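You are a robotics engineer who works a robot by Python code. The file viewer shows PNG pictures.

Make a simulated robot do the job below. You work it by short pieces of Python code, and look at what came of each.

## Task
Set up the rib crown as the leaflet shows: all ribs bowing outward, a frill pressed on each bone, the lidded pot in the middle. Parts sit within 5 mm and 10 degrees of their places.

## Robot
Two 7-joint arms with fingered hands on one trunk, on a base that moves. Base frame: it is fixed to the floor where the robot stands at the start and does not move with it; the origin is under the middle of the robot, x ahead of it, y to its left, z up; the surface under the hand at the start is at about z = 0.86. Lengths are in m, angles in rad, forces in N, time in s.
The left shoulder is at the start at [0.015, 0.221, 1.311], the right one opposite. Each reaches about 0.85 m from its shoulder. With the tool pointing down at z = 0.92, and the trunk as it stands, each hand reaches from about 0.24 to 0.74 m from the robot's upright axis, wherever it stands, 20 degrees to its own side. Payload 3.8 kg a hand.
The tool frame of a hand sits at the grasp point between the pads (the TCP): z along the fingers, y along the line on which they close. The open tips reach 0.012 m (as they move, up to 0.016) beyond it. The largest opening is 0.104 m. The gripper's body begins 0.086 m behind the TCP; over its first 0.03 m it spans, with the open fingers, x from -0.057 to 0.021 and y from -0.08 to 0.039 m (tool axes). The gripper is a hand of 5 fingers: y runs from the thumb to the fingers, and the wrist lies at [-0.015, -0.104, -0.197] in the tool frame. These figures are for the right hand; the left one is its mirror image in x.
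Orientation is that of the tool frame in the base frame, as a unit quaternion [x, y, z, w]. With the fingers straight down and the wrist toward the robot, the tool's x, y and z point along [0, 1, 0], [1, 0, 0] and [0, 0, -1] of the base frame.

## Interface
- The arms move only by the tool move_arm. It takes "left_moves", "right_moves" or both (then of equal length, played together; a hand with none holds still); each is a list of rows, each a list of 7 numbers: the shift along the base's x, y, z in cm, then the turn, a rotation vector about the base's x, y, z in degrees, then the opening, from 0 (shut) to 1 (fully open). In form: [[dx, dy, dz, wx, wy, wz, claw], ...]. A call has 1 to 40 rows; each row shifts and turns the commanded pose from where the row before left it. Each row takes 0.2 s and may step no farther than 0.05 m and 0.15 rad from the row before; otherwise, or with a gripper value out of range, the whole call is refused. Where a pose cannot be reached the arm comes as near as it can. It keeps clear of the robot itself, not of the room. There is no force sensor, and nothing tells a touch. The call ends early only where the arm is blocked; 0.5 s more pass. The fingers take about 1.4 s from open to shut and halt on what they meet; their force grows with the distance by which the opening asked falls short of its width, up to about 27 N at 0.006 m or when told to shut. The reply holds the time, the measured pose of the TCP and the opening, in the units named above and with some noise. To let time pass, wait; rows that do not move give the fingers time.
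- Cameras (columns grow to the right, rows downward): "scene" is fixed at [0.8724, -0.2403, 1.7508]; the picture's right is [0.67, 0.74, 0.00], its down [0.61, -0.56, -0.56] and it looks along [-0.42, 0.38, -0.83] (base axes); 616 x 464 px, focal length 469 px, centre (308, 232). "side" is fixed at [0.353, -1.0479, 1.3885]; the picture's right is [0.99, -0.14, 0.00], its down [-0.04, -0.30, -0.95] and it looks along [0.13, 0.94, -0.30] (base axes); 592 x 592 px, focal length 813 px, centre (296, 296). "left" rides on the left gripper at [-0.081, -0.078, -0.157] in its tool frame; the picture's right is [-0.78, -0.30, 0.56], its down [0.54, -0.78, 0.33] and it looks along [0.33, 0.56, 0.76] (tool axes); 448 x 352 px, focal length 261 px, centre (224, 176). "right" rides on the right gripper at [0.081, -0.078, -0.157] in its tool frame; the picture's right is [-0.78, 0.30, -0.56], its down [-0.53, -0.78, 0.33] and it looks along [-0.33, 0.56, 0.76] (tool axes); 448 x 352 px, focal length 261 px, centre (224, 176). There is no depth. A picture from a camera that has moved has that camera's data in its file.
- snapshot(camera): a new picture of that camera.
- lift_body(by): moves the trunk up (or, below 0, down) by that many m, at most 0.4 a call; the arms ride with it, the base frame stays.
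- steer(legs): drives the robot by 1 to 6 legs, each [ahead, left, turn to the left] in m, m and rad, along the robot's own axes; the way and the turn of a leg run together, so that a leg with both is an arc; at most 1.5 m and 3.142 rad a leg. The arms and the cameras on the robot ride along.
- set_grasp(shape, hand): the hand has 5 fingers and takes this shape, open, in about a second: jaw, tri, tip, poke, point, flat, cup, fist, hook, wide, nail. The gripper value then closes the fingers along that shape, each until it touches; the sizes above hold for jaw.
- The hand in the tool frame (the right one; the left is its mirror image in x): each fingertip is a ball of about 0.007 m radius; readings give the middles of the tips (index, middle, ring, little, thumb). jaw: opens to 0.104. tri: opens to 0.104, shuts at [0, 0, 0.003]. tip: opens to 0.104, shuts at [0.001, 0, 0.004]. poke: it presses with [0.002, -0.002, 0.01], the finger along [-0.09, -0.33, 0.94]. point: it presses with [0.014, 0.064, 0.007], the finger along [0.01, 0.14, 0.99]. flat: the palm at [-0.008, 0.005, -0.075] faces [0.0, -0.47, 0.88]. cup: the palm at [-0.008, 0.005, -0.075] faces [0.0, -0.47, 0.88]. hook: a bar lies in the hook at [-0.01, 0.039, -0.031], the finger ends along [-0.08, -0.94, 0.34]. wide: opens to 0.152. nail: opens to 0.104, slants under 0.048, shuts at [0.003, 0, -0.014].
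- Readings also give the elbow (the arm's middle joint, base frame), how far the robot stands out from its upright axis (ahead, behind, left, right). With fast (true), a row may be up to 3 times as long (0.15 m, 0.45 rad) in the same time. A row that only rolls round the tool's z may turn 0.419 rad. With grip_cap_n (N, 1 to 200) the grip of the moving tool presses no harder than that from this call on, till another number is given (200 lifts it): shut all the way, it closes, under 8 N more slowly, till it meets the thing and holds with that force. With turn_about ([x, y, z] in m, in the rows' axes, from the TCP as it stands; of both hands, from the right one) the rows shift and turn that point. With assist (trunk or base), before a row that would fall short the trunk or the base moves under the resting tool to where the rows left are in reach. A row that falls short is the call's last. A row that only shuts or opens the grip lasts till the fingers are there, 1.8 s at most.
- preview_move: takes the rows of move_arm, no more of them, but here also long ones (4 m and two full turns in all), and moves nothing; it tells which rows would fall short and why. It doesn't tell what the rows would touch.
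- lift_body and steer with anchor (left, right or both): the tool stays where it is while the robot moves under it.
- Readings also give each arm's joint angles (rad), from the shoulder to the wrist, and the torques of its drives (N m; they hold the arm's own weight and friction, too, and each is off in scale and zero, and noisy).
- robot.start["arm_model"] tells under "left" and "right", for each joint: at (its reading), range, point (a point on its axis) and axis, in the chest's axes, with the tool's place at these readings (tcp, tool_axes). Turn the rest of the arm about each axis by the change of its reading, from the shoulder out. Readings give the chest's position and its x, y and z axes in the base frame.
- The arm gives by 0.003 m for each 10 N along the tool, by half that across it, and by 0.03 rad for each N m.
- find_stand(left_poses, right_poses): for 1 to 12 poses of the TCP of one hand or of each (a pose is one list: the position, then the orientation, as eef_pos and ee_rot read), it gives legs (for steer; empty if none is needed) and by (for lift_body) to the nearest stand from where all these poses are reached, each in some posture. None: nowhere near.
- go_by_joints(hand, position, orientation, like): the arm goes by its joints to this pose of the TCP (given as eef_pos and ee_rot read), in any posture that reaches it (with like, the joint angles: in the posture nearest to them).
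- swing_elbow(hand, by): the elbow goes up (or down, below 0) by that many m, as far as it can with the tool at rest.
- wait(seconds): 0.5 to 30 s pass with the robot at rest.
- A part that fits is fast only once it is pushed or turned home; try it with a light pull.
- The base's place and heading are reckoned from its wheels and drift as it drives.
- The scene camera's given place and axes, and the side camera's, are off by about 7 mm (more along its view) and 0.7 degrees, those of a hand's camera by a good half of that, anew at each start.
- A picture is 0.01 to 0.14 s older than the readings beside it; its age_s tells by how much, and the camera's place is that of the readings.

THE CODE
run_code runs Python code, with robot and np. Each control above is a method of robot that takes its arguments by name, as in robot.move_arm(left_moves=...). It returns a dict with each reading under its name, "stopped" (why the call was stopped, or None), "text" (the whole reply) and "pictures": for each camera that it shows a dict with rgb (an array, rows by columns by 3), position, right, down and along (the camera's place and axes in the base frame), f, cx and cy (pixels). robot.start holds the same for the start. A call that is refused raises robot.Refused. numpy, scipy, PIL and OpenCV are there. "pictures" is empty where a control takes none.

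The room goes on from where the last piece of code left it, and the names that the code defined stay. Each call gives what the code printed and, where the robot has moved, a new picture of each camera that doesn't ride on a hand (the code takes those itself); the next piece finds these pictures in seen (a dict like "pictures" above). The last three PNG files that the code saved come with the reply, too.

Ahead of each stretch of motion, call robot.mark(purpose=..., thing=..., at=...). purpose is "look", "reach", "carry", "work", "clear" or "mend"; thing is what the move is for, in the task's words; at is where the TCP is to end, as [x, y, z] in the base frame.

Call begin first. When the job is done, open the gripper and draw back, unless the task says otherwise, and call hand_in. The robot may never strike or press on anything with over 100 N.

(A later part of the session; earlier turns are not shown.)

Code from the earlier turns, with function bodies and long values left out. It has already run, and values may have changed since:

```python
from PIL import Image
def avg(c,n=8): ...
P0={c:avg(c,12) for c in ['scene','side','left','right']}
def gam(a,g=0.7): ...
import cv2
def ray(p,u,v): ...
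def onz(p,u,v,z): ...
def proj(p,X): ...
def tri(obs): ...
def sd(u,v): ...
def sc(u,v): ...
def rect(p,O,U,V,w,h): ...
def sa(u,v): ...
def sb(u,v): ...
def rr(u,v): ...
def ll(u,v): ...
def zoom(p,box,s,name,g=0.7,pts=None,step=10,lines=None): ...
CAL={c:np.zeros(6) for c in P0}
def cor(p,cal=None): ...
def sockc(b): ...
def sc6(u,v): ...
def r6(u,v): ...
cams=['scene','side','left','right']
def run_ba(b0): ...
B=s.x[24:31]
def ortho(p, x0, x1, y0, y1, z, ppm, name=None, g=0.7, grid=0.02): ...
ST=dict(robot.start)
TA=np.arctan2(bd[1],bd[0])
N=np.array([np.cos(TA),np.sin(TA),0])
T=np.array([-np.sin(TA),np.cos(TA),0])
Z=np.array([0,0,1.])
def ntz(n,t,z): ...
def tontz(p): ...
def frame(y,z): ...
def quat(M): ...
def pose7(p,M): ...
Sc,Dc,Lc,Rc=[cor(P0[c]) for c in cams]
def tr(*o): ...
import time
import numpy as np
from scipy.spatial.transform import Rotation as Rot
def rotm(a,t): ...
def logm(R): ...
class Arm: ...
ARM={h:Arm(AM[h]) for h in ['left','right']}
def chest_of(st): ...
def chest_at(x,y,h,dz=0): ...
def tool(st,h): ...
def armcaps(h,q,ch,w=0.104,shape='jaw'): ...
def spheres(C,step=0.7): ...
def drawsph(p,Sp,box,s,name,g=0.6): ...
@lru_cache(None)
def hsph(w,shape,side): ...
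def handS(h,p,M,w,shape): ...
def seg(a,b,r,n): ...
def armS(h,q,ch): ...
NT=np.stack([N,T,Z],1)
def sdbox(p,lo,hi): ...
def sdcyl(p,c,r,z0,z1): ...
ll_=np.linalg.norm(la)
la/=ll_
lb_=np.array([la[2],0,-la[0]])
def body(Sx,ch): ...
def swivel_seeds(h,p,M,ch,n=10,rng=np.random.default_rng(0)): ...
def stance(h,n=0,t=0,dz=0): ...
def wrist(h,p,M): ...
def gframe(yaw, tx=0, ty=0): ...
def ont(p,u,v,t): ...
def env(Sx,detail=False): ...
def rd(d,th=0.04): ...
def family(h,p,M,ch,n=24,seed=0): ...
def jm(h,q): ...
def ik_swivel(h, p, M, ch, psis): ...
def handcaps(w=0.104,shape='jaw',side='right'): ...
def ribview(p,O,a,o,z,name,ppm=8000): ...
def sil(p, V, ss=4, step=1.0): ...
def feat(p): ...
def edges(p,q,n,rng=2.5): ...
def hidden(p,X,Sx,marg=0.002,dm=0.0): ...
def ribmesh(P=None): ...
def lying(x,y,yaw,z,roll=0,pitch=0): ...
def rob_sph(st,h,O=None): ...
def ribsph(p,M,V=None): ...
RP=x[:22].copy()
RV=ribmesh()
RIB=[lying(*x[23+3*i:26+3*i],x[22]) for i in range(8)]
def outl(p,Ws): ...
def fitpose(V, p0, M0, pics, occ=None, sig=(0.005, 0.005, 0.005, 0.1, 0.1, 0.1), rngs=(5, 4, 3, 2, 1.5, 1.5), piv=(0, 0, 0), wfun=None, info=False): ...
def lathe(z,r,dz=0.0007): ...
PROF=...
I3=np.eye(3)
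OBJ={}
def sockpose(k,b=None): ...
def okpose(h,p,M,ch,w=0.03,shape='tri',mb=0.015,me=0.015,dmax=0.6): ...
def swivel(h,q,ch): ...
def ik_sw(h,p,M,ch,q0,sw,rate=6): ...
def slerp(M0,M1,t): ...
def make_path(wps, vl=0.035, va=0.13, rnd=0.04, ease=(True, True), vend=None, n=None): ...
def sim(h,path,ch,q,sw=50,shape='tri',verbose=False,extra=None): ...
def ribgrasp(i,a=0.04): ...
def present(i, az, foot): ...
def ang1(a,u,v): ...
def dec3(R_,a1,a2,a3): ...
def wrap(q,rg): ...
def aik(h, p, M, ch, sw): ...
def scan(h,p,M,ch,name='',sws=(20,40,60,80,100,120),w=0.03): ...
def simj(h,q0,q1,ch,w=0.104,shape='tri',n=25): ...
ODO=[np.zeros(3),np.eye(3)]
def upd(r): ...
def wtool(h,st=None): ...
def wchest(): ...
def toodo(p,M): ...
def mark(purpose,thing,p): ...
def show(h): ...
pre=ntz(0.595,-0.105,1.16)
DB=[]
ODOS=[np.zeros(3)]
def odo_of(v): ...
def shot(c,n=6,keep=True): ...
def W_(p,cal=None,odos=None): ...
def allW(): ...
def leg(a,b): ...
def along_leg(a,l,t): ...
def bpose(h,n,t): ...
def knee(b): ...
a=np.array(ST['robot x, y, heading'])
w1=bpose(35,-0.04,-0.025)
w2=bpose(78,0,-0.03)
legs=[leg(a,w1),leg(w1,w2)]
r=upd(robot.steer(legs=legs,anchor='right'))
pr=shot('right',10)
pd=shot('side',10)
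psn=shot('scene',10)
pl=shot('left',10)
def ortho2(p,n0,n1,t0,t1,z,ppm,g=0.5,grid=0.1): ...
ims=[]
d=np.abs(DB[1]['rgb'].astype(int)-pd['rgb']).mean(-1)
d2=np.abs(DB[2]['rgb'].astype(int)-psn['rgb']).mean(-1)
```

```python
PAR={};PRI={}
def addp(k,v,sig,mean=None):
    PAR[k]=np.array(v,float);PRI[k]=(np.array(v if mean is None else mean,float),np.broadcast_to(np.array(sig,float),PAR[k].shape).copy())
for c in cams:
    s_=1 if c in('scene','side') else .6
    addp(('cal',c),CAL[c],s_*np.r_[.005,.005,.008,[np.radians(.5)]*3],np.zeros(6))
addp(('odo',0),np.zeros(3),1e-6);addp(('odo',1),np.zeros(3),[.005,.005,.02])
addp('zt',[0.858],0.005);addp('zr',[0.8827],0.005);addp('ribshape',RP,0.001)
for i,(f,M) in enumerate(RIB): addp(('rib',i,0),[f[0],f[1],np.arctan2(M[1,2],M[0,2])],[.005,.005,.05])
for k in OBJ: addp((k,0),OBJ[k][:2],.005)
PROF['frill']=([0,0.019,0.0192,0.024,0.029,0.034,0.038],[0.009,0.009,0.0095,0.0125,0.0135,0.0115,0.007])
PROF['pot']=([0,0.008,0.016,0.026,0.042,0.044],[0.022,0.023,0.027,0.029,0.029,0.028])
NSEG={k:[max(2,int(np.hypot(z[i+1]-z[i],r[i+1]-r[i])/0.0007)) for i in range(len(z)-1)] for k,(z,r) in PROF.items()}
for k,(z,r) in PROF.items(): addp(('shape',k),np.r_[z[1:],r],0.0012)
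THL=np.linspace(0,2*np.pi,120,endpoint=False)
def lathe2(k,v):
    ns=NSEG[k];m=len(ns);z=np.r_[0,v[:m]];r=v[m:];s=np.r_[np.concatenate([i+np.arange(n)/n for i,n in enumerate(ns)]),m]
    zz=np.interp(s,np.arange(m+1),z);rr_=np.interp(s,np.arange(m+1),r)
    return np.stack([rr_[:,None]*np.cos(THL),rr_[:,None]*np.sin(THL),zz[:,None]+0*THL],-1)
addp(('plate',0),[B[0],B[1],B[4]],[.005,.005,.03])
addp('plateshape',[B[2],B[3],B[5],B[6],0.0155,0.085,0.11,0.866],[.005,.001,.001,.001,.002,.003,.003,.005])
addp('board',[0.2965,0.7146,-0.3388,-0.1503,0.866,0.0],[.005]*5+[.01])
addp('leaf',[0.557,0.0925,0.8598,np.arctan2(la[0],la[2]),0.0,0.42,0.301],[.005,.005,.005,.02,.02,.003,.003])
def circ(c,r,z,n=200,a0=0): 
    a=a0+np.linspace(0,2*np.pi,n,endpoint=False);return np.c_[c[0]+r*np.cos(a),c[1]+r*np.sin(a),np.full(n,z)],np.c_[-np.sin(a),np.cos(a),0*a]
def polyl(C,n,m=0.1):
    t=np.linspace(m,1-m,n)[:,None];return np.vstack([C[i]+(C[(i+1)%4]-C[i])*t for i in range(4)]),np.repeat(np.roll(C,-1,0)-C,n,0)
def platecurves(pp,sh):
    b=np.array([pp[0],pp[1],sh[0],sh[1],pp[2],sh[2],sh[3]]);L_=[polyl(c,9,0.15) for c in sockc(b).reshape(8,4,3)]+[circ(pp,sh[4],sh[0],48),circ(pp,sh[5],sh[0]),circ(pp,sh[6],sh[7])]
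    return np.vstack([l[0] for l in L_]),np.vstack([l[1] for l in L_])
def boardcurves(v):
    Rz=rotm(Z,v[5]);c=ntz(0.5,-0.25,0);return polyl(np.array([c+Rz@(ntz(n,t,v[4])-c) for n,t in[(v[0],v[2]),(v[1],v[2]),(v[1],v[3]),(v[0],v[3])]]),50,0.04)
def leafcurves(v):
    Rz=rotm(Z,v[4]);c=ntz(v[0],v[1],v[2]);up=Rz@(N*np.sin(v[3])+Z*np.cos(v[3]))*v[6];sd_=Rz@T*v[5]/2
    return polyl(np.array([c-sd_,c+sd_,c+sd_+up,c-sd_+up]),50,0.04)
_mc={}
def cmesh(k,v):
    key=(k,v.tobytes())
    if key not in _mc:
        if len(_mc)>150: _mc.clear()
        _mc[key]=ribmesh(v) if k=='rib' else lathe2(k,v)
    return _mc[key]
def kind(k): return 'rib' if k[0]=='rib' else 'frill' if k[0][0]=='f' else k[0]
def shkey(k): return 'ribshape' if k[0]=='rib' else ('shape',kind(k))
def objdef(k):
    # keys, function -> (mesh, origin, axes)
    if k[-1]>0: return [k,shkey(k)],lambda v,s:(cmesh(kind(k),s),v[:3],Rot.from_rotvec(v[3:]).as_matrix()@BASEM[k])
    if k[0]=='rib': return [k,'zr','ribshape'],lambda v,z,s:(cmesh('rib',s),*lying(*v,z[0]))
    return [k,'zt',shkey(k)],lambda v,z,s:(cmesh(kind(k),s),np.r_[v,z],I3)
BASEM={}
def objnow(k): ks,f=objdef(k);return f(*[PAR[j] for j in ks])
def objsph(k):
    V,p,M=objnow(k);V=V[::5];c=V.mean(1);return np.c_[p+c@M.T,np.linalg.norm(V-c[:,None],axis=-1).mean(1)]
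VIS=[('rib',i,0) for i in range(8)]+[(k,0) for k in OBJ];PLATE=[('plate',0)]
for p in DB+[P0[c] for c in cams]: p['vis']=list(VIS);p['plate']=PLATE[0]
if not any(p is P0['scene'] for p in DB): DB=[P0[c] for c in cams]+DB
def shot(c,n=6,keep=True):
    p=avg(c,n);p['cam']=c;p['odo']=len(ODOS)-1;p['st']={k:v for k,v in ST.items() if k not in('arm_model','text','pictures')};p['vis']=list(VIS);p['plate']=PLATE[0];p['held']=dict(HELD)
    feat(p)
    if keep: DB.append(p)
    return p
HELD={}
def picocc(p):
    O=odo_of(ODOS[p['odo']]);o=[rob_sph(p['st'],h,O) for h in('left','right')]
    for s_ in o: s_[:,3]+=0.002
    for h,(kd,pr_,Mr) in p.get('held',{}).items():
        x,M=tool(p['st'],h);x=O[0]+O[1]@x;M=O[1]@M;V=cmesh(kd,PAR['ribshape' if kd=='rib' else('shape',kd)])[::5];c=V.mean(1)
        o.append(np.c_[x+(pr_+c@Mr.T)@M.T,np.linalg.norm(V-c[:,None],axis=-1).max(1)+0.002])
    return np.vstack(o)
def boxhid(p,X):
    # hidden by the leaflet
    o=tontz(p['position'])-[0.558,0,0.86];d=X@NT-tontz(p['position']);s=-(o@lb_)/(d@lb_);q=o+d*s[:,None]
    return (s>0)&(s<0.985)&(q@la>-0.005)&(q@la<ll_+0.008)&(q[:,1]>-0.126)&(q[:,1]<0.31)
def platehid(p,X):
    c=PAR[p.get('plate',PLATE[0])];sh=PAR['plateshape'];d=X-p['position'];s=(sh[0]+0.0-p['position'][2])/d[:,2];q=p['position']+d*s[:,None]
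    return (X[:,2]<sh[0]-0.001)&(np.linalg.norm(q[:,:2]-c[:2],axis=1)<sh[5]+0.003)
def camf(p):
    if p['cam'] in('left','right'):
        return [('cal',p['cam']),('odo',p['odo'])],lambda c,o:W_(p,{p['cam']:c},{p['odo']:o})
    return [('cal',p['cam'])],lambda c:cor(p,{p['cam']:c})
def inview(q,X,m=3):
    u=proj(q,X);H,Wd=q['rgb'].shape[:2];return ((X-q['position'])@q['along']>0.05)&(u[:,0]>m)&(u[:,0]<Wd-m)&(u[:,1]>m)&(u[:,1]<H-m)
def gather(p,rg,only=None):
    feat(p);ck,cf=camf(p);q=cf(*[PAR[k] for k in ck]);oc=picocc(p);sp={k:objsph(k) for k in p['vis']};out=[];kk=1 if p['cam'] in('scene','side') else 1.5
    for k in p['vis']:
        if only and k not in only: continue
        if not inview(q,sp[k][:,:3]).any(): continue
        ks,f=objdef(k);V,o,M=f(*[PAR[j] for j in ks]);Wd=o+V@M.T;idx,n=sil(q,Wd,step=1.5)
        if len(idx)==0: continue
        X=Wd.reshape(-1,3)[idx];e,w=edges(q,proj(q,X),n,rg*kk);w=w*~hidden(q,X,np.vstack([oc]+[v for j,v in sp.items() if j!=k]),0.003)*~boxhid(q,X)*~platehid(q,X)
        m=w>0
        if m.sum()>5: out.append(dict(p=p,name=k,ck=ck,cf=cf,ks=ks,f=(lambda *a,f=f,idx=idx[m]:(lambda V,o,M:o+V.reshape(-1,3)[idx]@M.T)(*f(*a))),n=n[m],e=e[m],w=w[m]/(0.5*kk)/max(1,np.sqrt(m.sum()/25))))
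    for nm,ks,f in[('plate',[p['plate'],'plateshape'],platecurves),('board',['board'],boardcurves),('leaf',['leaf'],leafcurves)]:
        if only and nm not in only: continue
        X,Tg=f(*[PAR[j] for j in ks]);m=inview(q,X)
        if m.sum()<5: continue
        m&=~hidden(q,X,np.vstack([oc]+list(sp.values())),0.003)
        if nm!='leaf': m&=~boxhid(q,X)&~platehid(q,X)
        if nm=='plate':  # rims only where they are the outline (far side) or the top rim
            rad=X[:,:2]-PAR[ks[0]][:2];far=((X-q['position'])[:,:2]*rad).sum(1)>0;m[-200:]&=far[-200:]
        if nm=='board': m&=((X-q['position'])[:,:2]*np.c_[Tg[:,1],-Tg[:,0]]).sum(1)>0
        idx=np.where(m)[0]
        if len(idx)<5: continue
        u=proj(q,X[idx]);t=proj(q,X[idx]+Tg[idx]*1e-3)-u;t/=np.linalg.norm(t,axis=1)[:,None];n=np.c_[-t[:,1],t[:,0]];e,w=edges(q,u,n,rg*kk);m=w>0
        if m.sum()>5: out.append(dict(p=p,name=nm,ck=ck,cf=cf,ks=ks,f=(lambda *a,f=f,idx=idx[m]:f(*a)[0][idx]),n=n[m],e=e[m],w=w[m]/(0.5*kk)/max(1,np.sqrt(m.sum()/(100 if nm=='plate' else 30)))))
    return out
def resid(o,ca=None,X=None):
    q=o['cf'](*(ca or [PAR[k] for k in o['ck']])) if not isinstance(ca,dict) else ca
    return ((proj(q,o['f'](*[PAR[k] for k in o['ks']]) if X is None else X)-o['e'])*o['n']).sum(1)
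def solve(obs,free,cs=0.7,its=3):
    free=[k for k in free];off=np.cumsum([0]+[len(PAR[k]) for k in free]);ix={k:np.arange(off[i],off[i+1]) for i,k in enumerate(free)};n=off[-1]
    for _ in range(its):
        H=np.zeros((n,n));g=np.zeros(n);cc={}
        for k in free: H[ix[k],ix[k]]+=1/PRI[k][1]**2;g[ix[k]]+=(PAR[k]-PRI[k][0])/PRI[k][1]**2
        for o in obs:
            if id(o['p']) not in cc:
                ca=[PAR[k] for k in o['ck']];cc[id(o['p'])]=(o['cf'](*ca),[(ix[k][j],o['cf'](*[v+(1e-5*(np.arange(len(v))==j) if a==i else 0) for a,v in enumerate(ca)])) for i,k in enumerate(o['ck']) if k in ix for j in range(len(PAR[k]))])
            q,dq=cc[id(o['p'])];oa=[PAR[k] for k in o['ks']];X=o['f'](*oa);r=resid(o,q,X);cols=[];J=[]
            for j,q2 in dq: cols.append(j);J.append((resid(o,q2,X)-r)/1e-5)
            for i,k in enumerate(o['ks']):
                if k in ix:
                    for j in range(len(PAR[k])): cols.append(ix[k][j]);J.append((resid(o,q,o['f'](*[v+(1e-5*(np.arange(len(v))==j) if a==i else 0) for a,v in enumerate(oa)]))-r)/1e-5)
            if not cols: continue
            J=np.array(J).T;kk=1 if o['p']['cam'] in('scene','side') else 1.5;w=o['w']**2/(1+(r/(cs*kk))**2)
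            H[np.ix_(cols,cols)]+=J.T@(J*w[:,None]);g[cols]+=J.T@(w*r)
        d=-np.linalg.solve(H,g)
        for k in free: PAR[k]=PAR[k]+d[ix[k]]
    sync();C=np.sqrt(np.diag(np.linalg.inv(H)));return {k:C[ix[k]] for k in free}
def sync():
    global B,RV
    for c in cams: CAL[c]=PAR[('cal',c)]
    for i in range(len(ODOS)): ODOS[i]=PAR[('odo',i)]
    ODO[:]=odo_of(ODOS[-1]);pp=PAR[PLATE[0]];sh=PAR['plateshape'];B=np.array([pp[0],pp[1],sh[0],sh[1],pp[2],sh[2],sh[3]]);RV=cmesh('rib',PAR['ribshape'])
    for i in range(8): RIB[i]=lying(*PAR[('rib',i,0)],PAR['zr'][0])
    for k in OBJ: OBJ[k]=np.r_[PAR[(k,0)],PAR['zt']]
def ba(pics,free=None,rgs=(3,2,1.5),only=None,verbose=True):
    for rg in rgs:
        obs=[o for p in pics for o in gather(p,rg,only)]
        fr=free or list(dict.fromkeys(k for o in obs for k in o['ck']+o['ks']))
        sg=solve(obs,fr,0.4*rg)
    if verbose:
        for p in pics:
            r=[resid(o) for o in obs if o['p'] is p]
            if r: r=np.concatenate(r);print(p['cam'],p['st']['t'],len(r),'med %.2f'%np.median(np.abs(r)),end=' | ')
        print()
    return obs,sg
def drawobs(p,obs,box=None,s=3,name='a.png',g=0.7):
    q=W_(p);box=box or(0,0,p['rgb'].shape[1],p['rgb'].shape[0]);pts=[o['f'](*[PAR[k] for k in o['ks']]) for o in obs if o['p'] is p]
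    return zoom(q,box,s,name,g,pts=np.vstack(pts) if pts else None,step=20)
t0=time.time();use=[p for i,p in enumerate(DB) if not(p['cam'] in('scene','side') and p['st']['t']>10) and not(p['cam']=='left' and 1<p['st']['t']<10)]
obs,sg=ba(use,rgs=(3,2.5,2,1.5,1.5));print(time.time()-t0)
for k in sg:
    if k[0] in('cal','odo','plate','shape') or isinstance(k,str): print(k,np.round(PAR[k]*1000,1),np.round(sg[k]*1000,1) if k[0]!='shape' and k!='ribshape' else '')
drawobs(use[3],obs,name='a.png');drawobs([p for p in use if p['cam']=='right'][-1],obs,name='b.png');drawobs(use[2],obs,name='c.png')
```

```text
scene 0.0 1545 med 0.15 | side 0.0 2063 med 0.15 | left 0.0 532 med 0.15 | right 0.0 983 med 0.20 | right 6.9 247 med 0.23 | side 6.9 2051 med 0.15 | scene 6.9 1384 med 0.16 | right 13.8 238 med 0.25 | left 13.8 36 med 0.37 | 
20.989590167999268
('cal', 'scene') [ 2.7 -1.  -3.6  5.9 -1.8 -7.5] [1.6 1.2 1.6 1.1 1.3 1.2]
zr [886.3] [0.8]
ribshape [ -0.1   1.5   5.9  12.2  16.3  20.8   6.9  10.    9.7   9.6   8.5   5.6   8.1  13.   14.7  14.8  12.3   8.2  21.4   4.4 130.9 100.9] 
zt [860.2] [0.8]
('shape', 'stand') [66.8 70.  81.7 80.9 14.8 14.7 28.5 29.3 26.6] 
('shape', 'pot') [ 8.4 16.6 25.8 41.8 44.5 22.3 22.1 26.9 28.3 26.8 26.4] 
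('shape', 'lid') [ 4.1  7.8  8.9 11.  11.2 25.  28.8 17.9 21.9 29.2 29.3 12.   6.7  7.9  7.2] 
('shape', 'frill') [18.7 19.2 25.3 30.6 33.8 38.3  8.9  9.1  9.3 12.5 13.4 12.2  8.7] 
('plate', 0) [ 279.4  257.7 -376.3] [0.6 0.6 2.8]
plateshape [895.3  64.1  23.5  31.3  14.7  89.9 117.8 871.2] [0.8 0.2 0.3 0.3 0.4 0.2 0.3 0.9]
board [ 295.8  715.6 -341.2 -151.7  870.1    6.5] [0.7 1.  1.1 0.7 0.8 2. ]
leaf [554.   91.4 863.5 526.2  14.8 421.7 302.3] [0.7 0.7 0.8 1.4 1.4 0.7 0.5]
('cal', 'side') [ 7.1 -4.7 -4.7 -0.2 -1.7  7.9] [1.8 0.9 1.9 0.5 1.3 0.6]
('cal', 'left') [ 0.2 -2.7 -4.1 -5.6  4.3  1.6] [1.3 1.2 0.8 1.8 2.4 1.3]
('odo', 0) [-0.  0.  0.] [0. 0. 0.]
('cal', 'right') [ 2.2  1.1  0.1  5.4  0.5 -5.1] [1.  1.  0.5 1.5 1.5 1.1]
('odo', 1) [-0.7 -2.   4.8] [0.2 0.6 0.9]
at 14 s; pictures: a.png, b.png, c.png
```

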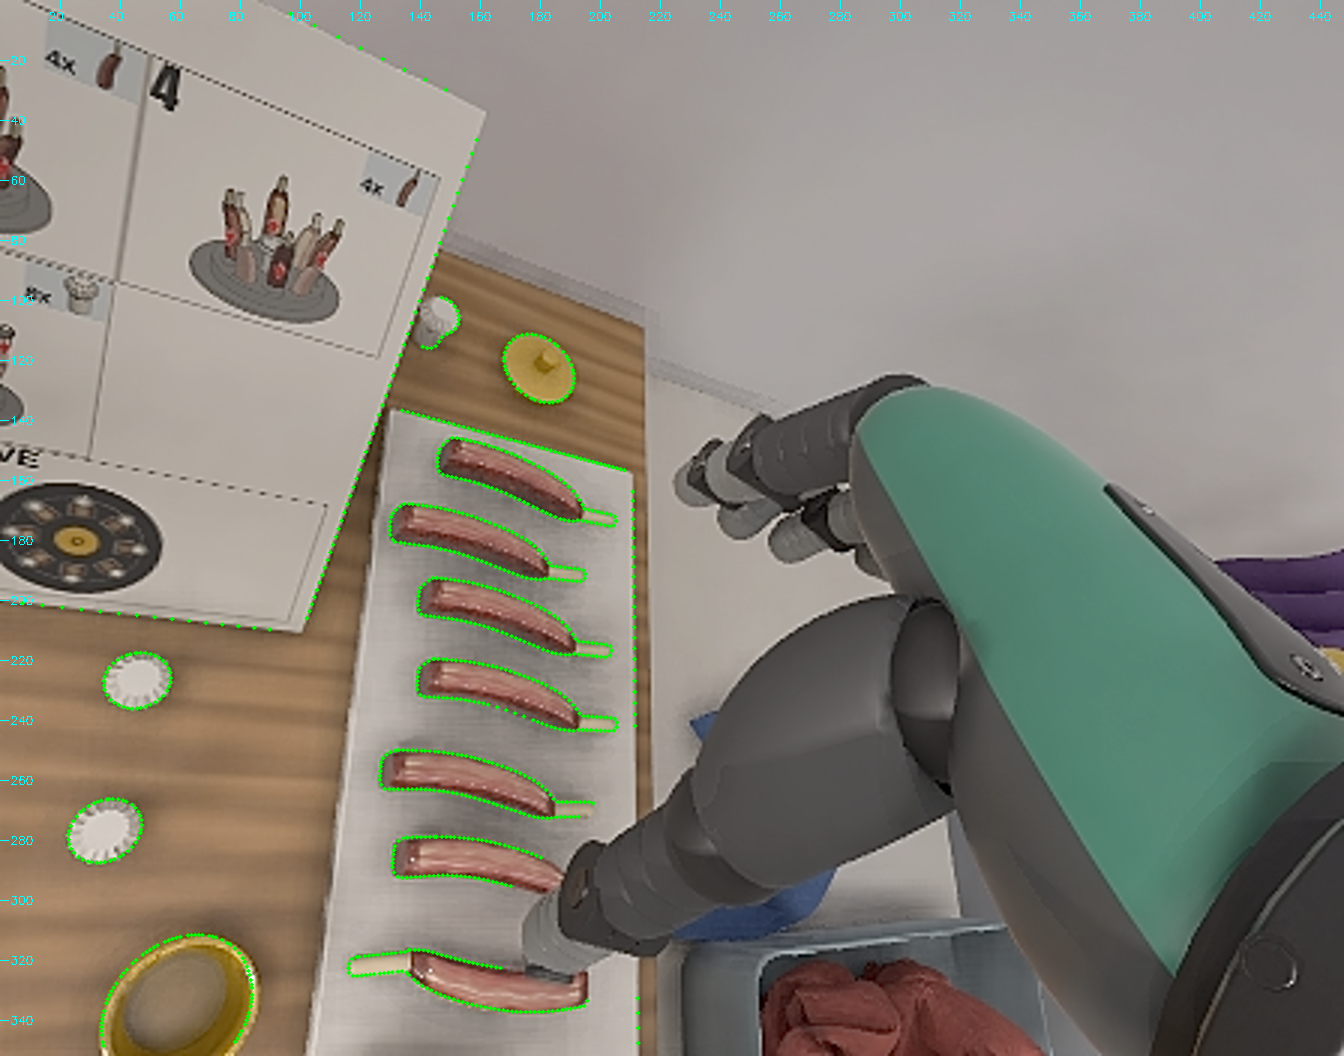

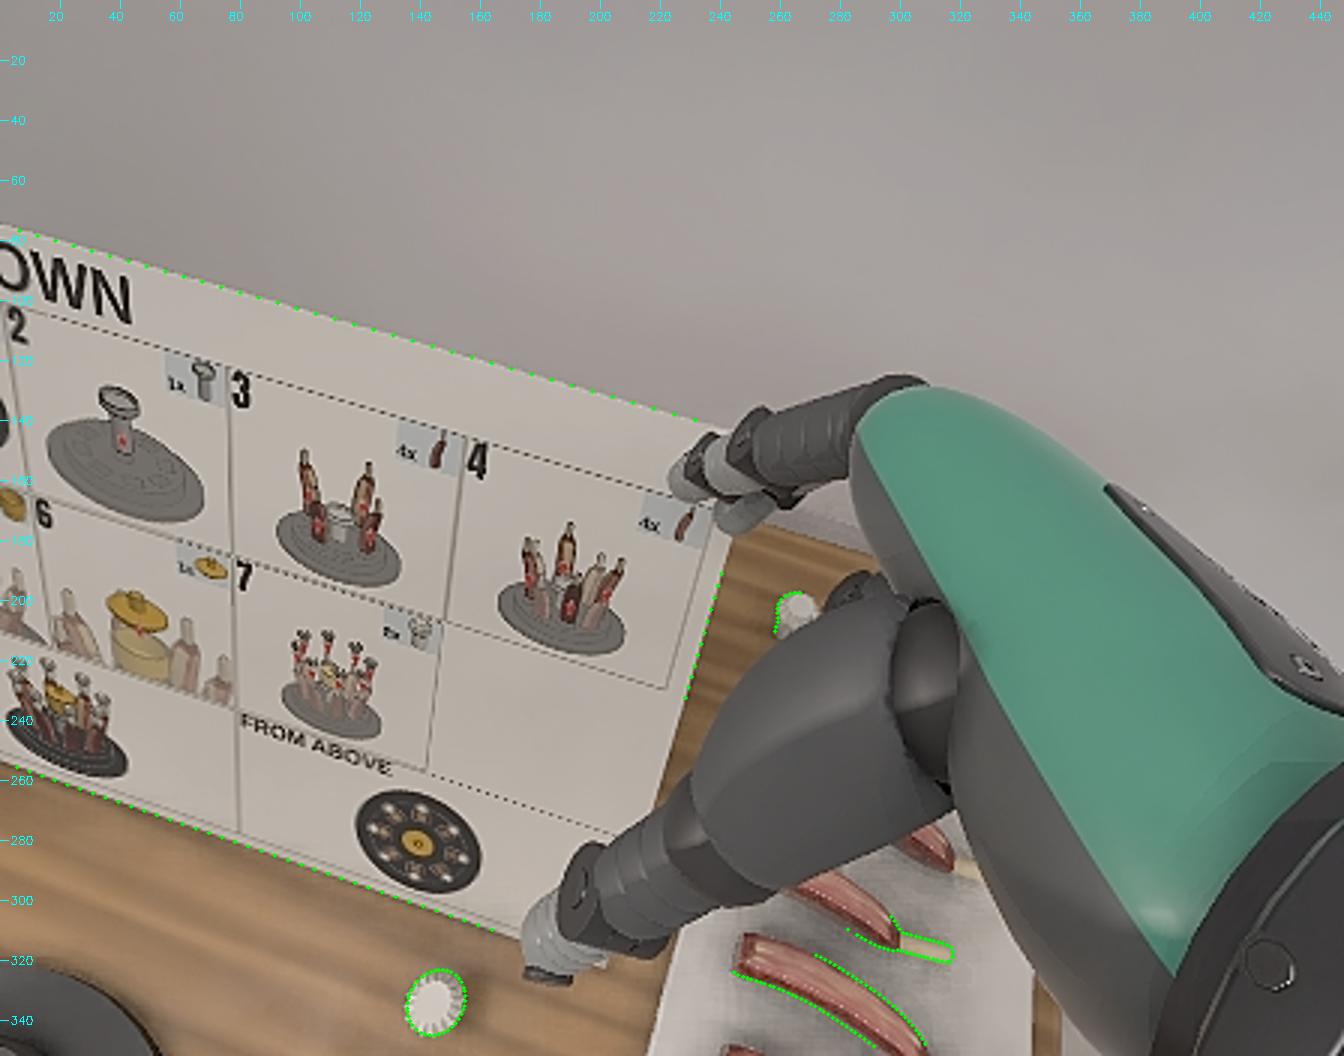

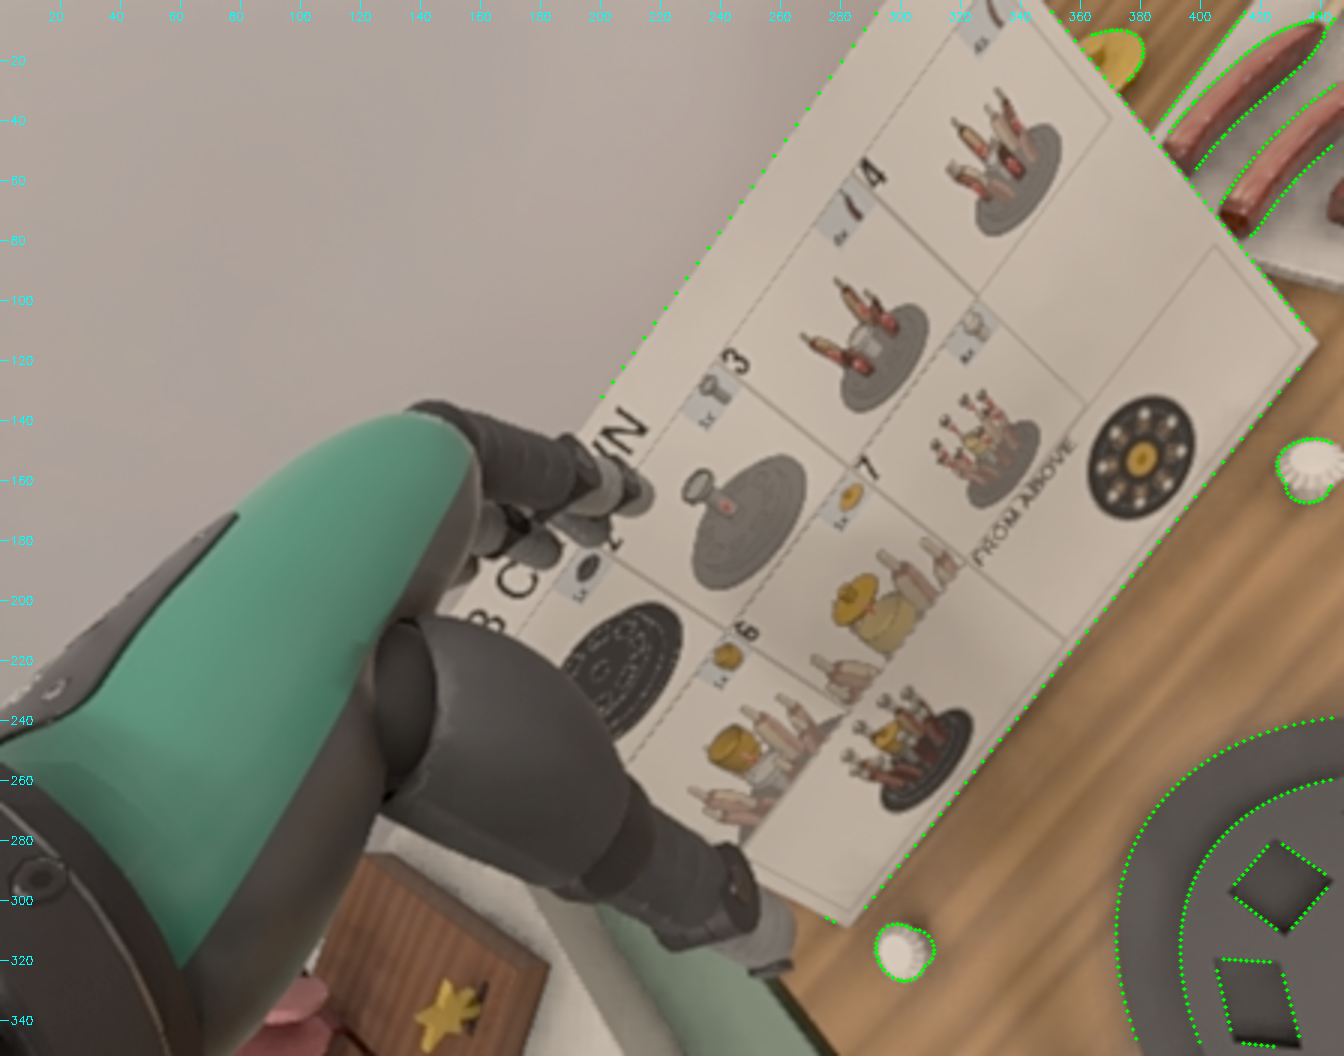

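```python
def o2w(b): return np.r_[(ODO[0]+ODO[1]@np.r_[b[:2],0])[:2],b[2]+ODOS[-1][2]]
def newodo():
    ODOS.append(ODOS[-1].copy());addp(('odo',len(ODOS)-1),ODOS[-1],[.006,.006,.02])
a=o2w(np.array(ST['robot x, y, heading']));w1=bpose(45,-0.035,-0.005);w2=bpose(78,0,-0.025)
legs=[leg(a,w1),leg(w1,w2)];print(legs)
print([round(float(knee(along_leg(w1,legs[1],t))),3) for t in np.linspace(0,1,8)])
mark('reach','stand',pre)
r=upd(robot.steer(legs=legs,anchor='right'));print(r['text']);newodo();show('right');print(w2)
```

```text
[[0.009868288758383862, 0.01079567967119202, 0.37289878247097497], [-0.0008880089218197539, -0.04086426313087245, 0.5759586531581284]]
[0.142, 0.145, 0.148, 0.149, 0.149, 0.148, 0.147, 0.145]
t: 23.8
left_eef_pos: [-0.4405, 0.3323, 1.1931]
left_ee_rot: [-0.095, 0.995, 0.0, 0.0]
left_grip_width: 0.1023
left_shape: tri
left_fingertips: [[-0.0077, 0.0587, 0.0028], [0.0083, 0.0592, 0.004], [0.0253, -0.0076, -0.0552], [0.0366, -0.0077, -0.0615], [0.0005, -0.0599, 0.0024]]
left_joint angles: [0.278, 1.136, 0.213, 2.093, 1.124, -1.6, 0.384]
left_joint torques: [8.84, 9.95, 6.87, 1.25, -0.29, 0.74, -0.07]
left_elbow: [-0.4827, -0.0409, 1.2041]
right_eef_pos: [0.5914, 0.1274, 1.1596]
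right_ee_rot: [0.537, 0.803, 0.148, -0.215]
right_grip_width: 0.1021
right_shape: tri
right_fingertips: [[0.0082, 0.0579, 0.0029], [-0.0093, 0.0598, 0.0034], [-0.0246, -0.0066, -0.0554], [-0.036, -0.0084, -0.0611], [0.0005, -0.0595, 0.0023]]
right_joint angles: [-0.62, 0.162, 1.904, 2.272, 1.199, -1.649, 0.504]
right_joint torques: [-7.49, 10.81, 2.25, 2.97, 0.13, 0.84, 0.03]
right_elbow: [0.3315, -0.1217, 1.0875]
trunk travel left (down, up): [-0.38, 0.076]
robot x, y, heading: [0.0064, -0.019, 1.763]
stands out: [0.506, 0.391, 0.564, 0.679]
chest position: [0.0144, -0.0446, 1.3098]
chest axes: [[-0.1907, 0.9815, -0.0167], [-0.9816, -0.1908, -0.0003], [-0.0035, 0.0163, 0.9999]]
right t 23.8 ntz [ 0.5936 -0.1107  1.1596] w 0.1021 q [-0.62  0.16  1.9   2.27  1.2  -1.65  0.5 ] sw 31 chest z 1.3098
[ 0.0097 -0.023   1.7597]
at 24 s; pictures: scene, side
```

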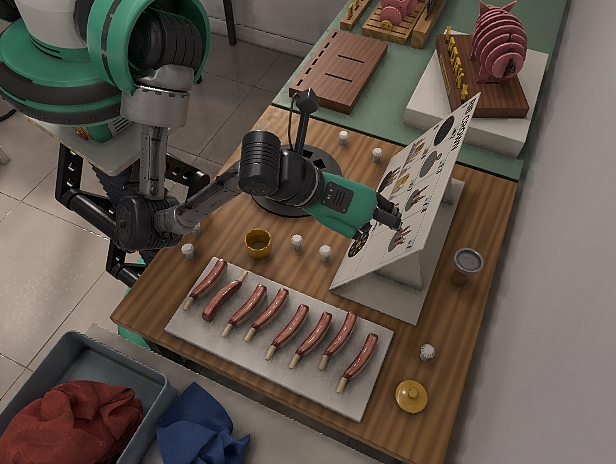

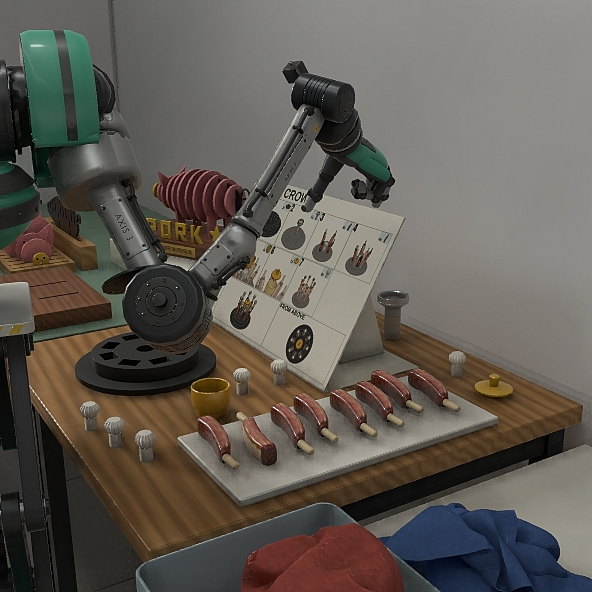

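```python
pr=shot('right',8)
obs,sg=ba([pr],free=[('odo',2)],rgs=(6,4,3,2,1.5));print(ODOS[-1],sg);show('right')
drawobs(pr,obs,name='a.png',s=2)
CMD={h:list(tool(ST,h))+[1.0] for h in ARM}
def rows_of(h,path):
    p0,M0,_=CMD[h];rows=[]
    for p,M,o in path:
        p,M=toodo(p,M);rows.append([*map(float,(p-p0)*100),*map(float,np.degrees(logm(M@M0.T))),float(o)]);p0,M0=p,M
    return rows,[p0,M0,path[-1][2]]
def cur(h): return (ODO[0]+ODO[1]@CMD[h][0],ODO[1]@CMD[h][1],CMD[h][2])
def preview(**paths):
    r=robot.preview_move(**{h+'_moves':rows_of(h,p)[0] for h,p in paths.items()})
    return {k:v for k,v in r.items() if k not in('text','pictures','stopped') and 'fingertips' not in k}
def go(cap=None,quiet=False,**paths):
    n=max(len(p) for p in paths.values());paths={h:list(p)+[p[-1]]*(n-len(p)) for h,p in paths.items()}
    for i in range(0,n,40):
        kw={};new={}
        for h,p in paths.items(): kw[h+'_moves'],new[h]=rows_of(h,p[i:i+40])
        if cap: kw['grip_cap_n']=cap
        r=upd(robot.move_arm(**kw));CMD.update(new)
        ex={k:v for k,v in r.items() if k not in BASEKEYS}
        if ex: print('NOTE',ex)
        if ex or r.get('stopped'): break
    for h in paths:
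        x,M=tool(ST,h)
        if not quiet: show(h);print('   err mm',np.round((ODO[1]@(x-CMD[h][0]))@NT*1000,1),'deg',np.round(np.degrees(ODO[1]@logm(M@CMD[h][1].T))@NT,2))
    return r
BASEKEYS=set(robot.start.keys())
def objs_extra(skip=()):
    sp={k:objsph(k) for k in VIS if k not in skip};al=np.vstack(list(sp.values()));pc=PAR[PLATE[0]]
    def f(Sx,i):
        d=np.linalg.norm(Sx[:,None,:3]-al[None,:,:3],axis=-1)-Sx[:,None,3]-al[None,:,3]
        return {'parts':float(d.min()),'plate':float((sdcyl(Sx[:,:3],pc,0.09,0.85,0.895)-Sx[:,3]).min())}
    return f
print(tontz(OBJ['stand']))
Mst=gframe(12,0,62);pst=OBJ['stand']+[0,0,0.0755]
qn=np.array(ST['right_joint angles'])
for wp in [[(ntz(0.68,-0.11,1.17),gframe(8,0,50)),(ntz(0.785,-0.05,1.12),Mst),(pst-T*0.035+Z*0.06,Mst)],
           [(ntz(0.68,-0.09,1.18),gframe(8,0,52)),(ntz(0.785,-0.04,1.14),gframe(12,0,58)),(pst-T*0.04+Z*0.05,Mst)]]:
  path=make_path([cur('right')]+[(p,M,0.66) for p,M in wp]);path2=make_path([path[-1],(pst-T*0.015+Z*0.008,Mst,0.66),(pst,Mst,0.66)],vl=0.02,rnd=0.01)
  for sw in (20,40):
    qs,w=sim('right',path+path2,wchest(),qn,sw,extra=objs_extra([('stand',0)]));print(len(path),sw,np.round(qs[-1],2),w)
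  print(preview(right=path+path2))
```

```text
right 23.8 252 med 0.19 | 
[-0.     -0.0016  0.0072] {('odo', 2): array([0.0002, 0.0005, 0.0008])}
right t 23.8 ntz [ 0.5947 -0.1091  1.1596] w 0.1021 q [-0.62  0.16  1.9   2.27  1.2  -1.65  0.5 ] sw 31 chest z 1.3098
[0.8009 0.0261 0.8602]
14 20 [-0.17  0.72  1.38  0.66  1.55 -1.15 -0.38] {'wall': (0.014, 13), 'leaflet': (0.002, 16), 'prop': (0.032, 19), 'jm': (0.229, 0), '-err': (-0.0, 20), '-dq': (-0.172, 0)}
14 40 [-0.32  0.76  1.16  0.66  1.89 -1.04 -0.4 ] {'wall': (0.014, 13), 'leaflet': (0.002, 16), 'prop': (0.032, 19), 'jm': (0.297, 0), '-err': (-0.0, 20), '-dq': (-0.166, 2)}
{'every row is in reach': ''}
14 20 [-0.17  0.72  1.38  0.66  1.55 -1.15 -0.38] {'wall': (0.014, 13), 'leaflet': (0.003, 15), 'prop': (0.032, 19), 'jm': (0.23, 0), '-err': (-0.0, 19), '-dq': (-0.173, 0)}
14 40 [-0.32  0.76  1.16  0.66  1.89 -1.04 -0.4 ] {'wall': (0.014, 13), 'leaflet': (0.003, 15), 'prop': (0.032, 19), 'jm': (0.294, 0), '-err': (-0.0, 19), '-dq': (-0.156, 6)}
{'every row is in reach': ''}
at 24 s; pictures: scene, side, a.png
```

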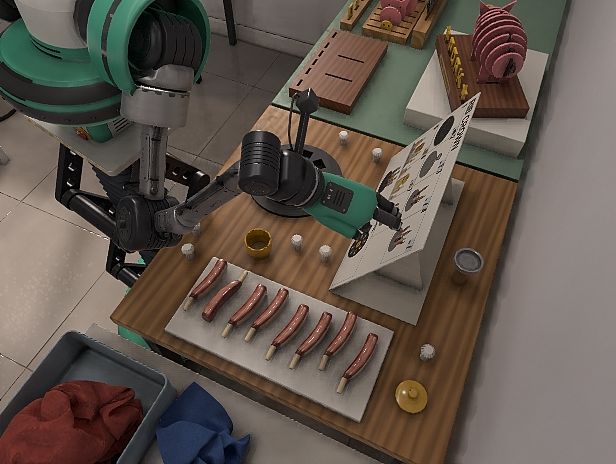

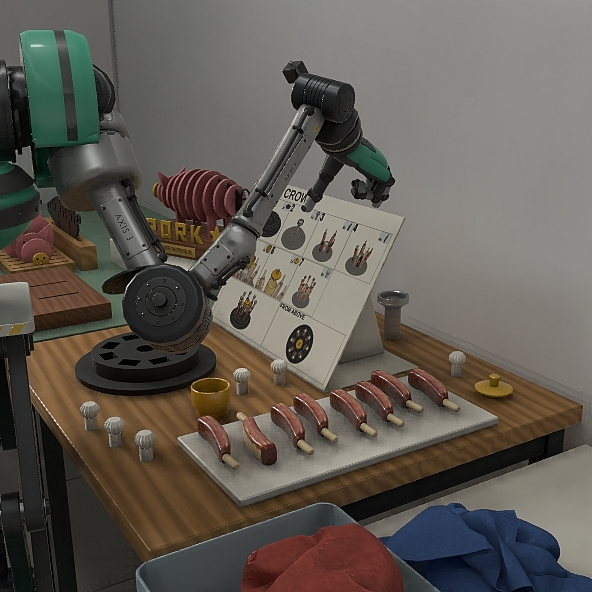

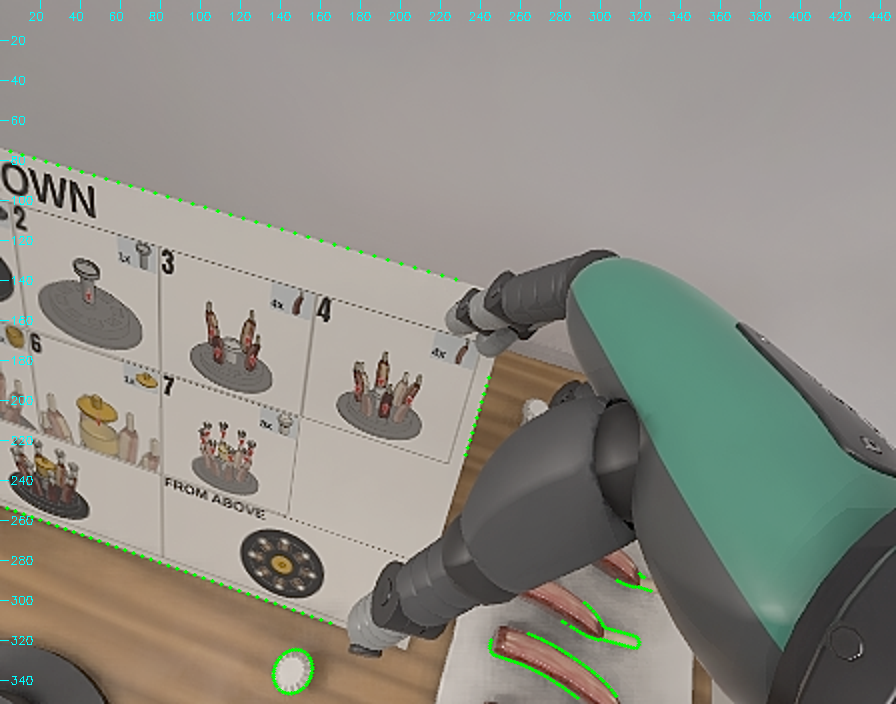

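```python
ll_=0.305
for wp in [[(ntz(0.68,-0.12,1.17),gframe(8,0,50)),(ntz(0.785,-0.07,1.11),gframe(10,0,60)),(ntz(0.797,-0.04,0.965),gframe(10,0,62))],
           [(ntz(0.68,-0.12,1.17),gframe(8,0,50)),(ntz(0.785,-0.075,1.10),gframe(10,0,58)),(ntz(0.797,-0.045,0.955),gframe(9,0,60))]]:
  path=make_path([cur('right')]+[(p,M,0.68) for p,M in wp]);path2=make_path([path[-1],(pst-T*0.035+Z*0.002,Mst,0.68),(pst,Mst,0.68)],vl=0.02,rnd=0.015)
  for sw in (20,40):
    qs,w=sim('right',path+path2,wchest(),qn,sw,extra=objs_extra([('stand',0)]));print(len(path),sw,np.round(qs[-1],2),w,round(min(q[3] for q in qs),2))
  print([round(env(handS('right',p,M,o*.104,'tri'),True)['leaflet'],3) for p,M,o in path+path2])
  print(preview(right=path+path2))
```

```text
14 20 [-0.17  0.72  1.38  0.66  1.55 -1.15 -0.38] {'wall': (0.014, 20), 'leaflet': (-0.004, 6), 'prop': (0.031, 18), 'jm': (0.23, 0), '-err': (-0.0, 20), '-dq': (-0.182, 2)} 0.59
14 40 [-0.32  0.76  1.16  0.66  1.89 -1.04 -0.4 ] {'wall': (0.014, 20), 'leaflet': (-0.004, 6), 'prop': (0.031, 18), 'jm': (0.302, 0), '-err': (-0.0, 20), '-dq': (-0.182, 2)} 0.59
[0.047, 0.035, 0.026, 0.028, 0.032, 0.012, -0.004, 0.019, 0.034, 0.05, 0.038, 0.025, 0.02, 0.02, 0.017, 0.013, 0.013, 0.012, 0.013, 0.013, 0.013]
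{'every row is in reach': ''}
14 20 [-0.17  0.72  1.38  0.66  1.55 -1.15 -0.38] {'wall': (0.014, 20), 'leaflet': (-0.003, 6), 'prop': (0.031, 18), 'jm': (0.23, 0), '-err': (-0.0, 20), '-dq': (-0.184, 2)} 0.59
14 40 [-0.32  0.76  1.16  0.66  1.89 -1.04 -0.4 ] {'wall': (0.014, 20), 'leaflet': (-0.003, 6), 'prop': (0.031, 18), 'jm': (0.303, 0), '-err': (-0.0, 20), '-dq': (-0.184, 2)} 0.59
[0.047, 0.035, 0.026, 0.028, 0.031, 0.009, -0.003, 0.022, 0.037, 0.053, 0.033, 0.021, 0.018, 0.018, 0.016, 0.013, 0.013, 0.012, 0.013, 0.013, 0.013]
{'every row is in reach': ''}
at 24 s; pictures: scene, side
```

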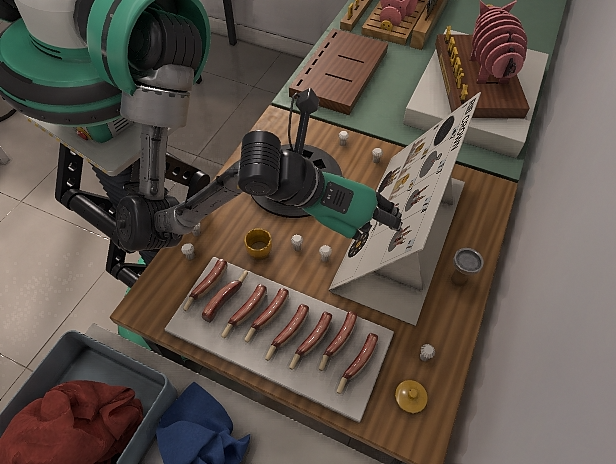

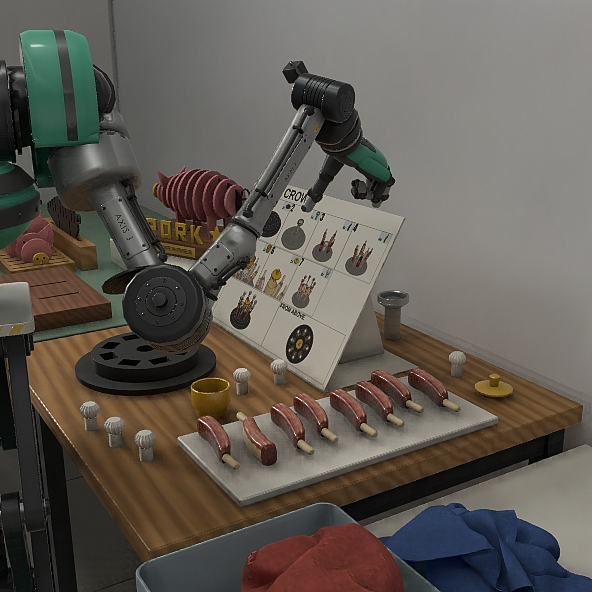

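```python
wp=[(ntz(0.68,-0.13,1.185),gframe(8,0,48)),(ntz(0.792,-0.09,1.155),gframe(10,0,57)),(ntz(0.797,-0.042,0.96),gframe(10,0,62))]
path=make_path([cur('right')]+[(p,M,0.68) for p,M in wp])
qs,w=sim('right',path,wchest(),qn,30,extra=objs_extra());print(len(path),w,round(min(q[3] for q in qs),2))
print([round(env(handS('right',p,M,o*.104,'tri'),True)['leaflet'],3) for p,M,o in path])
pv=preview(right=path);print(pv)
if w['leaflet'][0]>0.015 and 'every row is in reach' in pv:
    mark('reach','stand',path[-1][0]);go(right=path)
    pr=shot('right',8);obs,sg=ba([pr],free=[('odo',2)],rgs=(4,3,2,1.5));print(ODOS[-1]);drawobs(pr,obs,name='a.png',s=3)
```

```text
15 {'wall': (0.018, 13), 'leaflet': (0.022, 14), 'prop': (0.034, 14), 'parts': (0.034, 14), 'jm': (0.31, 0), '-err': (-0.0, 14), '-dq': (-0.205, 2)} 0.71
[0.047, 0.038, 0.037, 0.045, 0.049, 0.032, 0.033, 0.028, 0.03, 0.041, 0.056, 0.039, 0.026, 0.023, 0.022]
{'every row is in reach': ''}
NOTE {"right joints allow a turn about the tool's z of": [1.571, -0.175]}
right t 27.2 ntz [ 0.7971 -0.0429  0.9621] w 0.073 q [-0.25  0.71  1.61  0.71  1.45 -1.28 -0.35] sw 15 chest z 1.3098
   err mm [ 0.1 -0.9  2.1] deg [-0.01 -0.22  0.33]
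right 27.2 40 med 0.55 | 
[0.0059 0.0018 0.0102]
at 27 s; pictures: scene, side, a.png
```

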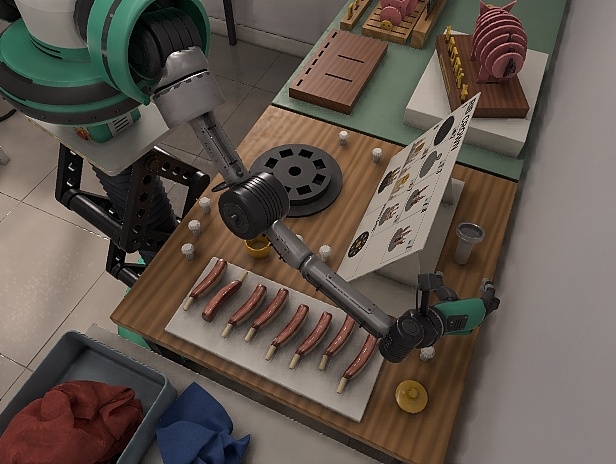

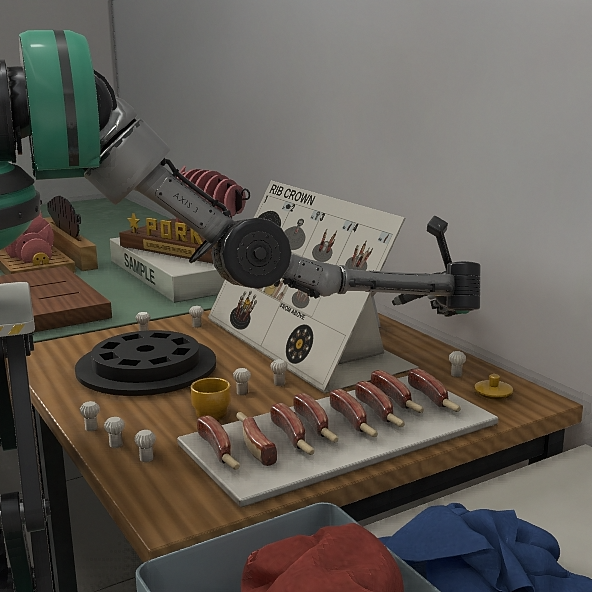

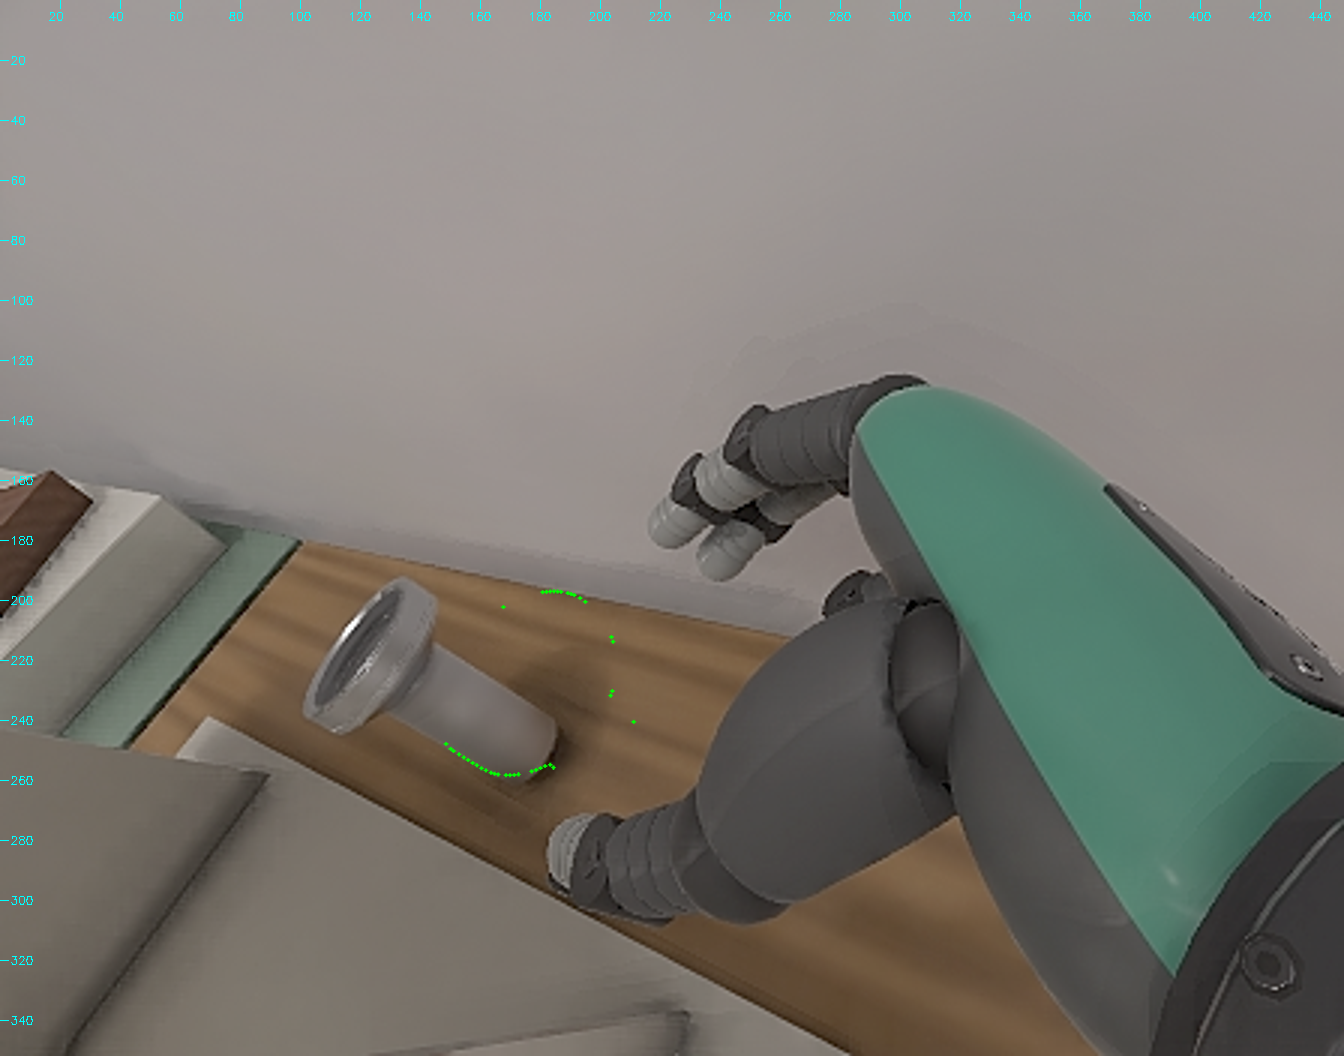

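```python
PAR[('odo',2)]=np.array([0.0,-0.0016,0.0072]);sync()
psn=shot('scene',10);pd=shot('side',10)
X,e=tri([(W_(psn),470.5,232),(W_(pr),368/3,657/3)]);print(tontz(X),e)
d2=np.abs(DB[0]['rgb'].astype(int)-psn['rgb']).mean(-1)
zoom(W_(psn),(400,170,530,380),6,'a.png',step=20)
Ws=[objnow(k) for k in VIS];Ws=[p+V@M.T for V,p,M in Ws]
zoom(W_(psn),(160,110,520,430),4,'b.png',pts=outl(W_(psn),Ws),step=20)
print(ST['right_joint torques'],ST['right_fingertips'])
```

```text
[0.7861 0.1025 0.9345] [array([-0.6, -0.4]), array([ 1.1, -0.9])]
[-3.51, 24.0, 1.23, 5.8, 0.69, 0.12, -0.03] [[0.0089, 0.0425, 0.0035], [-0.0093, 0.0426, 0.0041], [-0.0246, -0.0066, -0.0554], [-0.0371, -0.0084, -0.0611], [0.0005, -0.043, 0.0032]]
at 28 s; pictures: a.png, b.png
```

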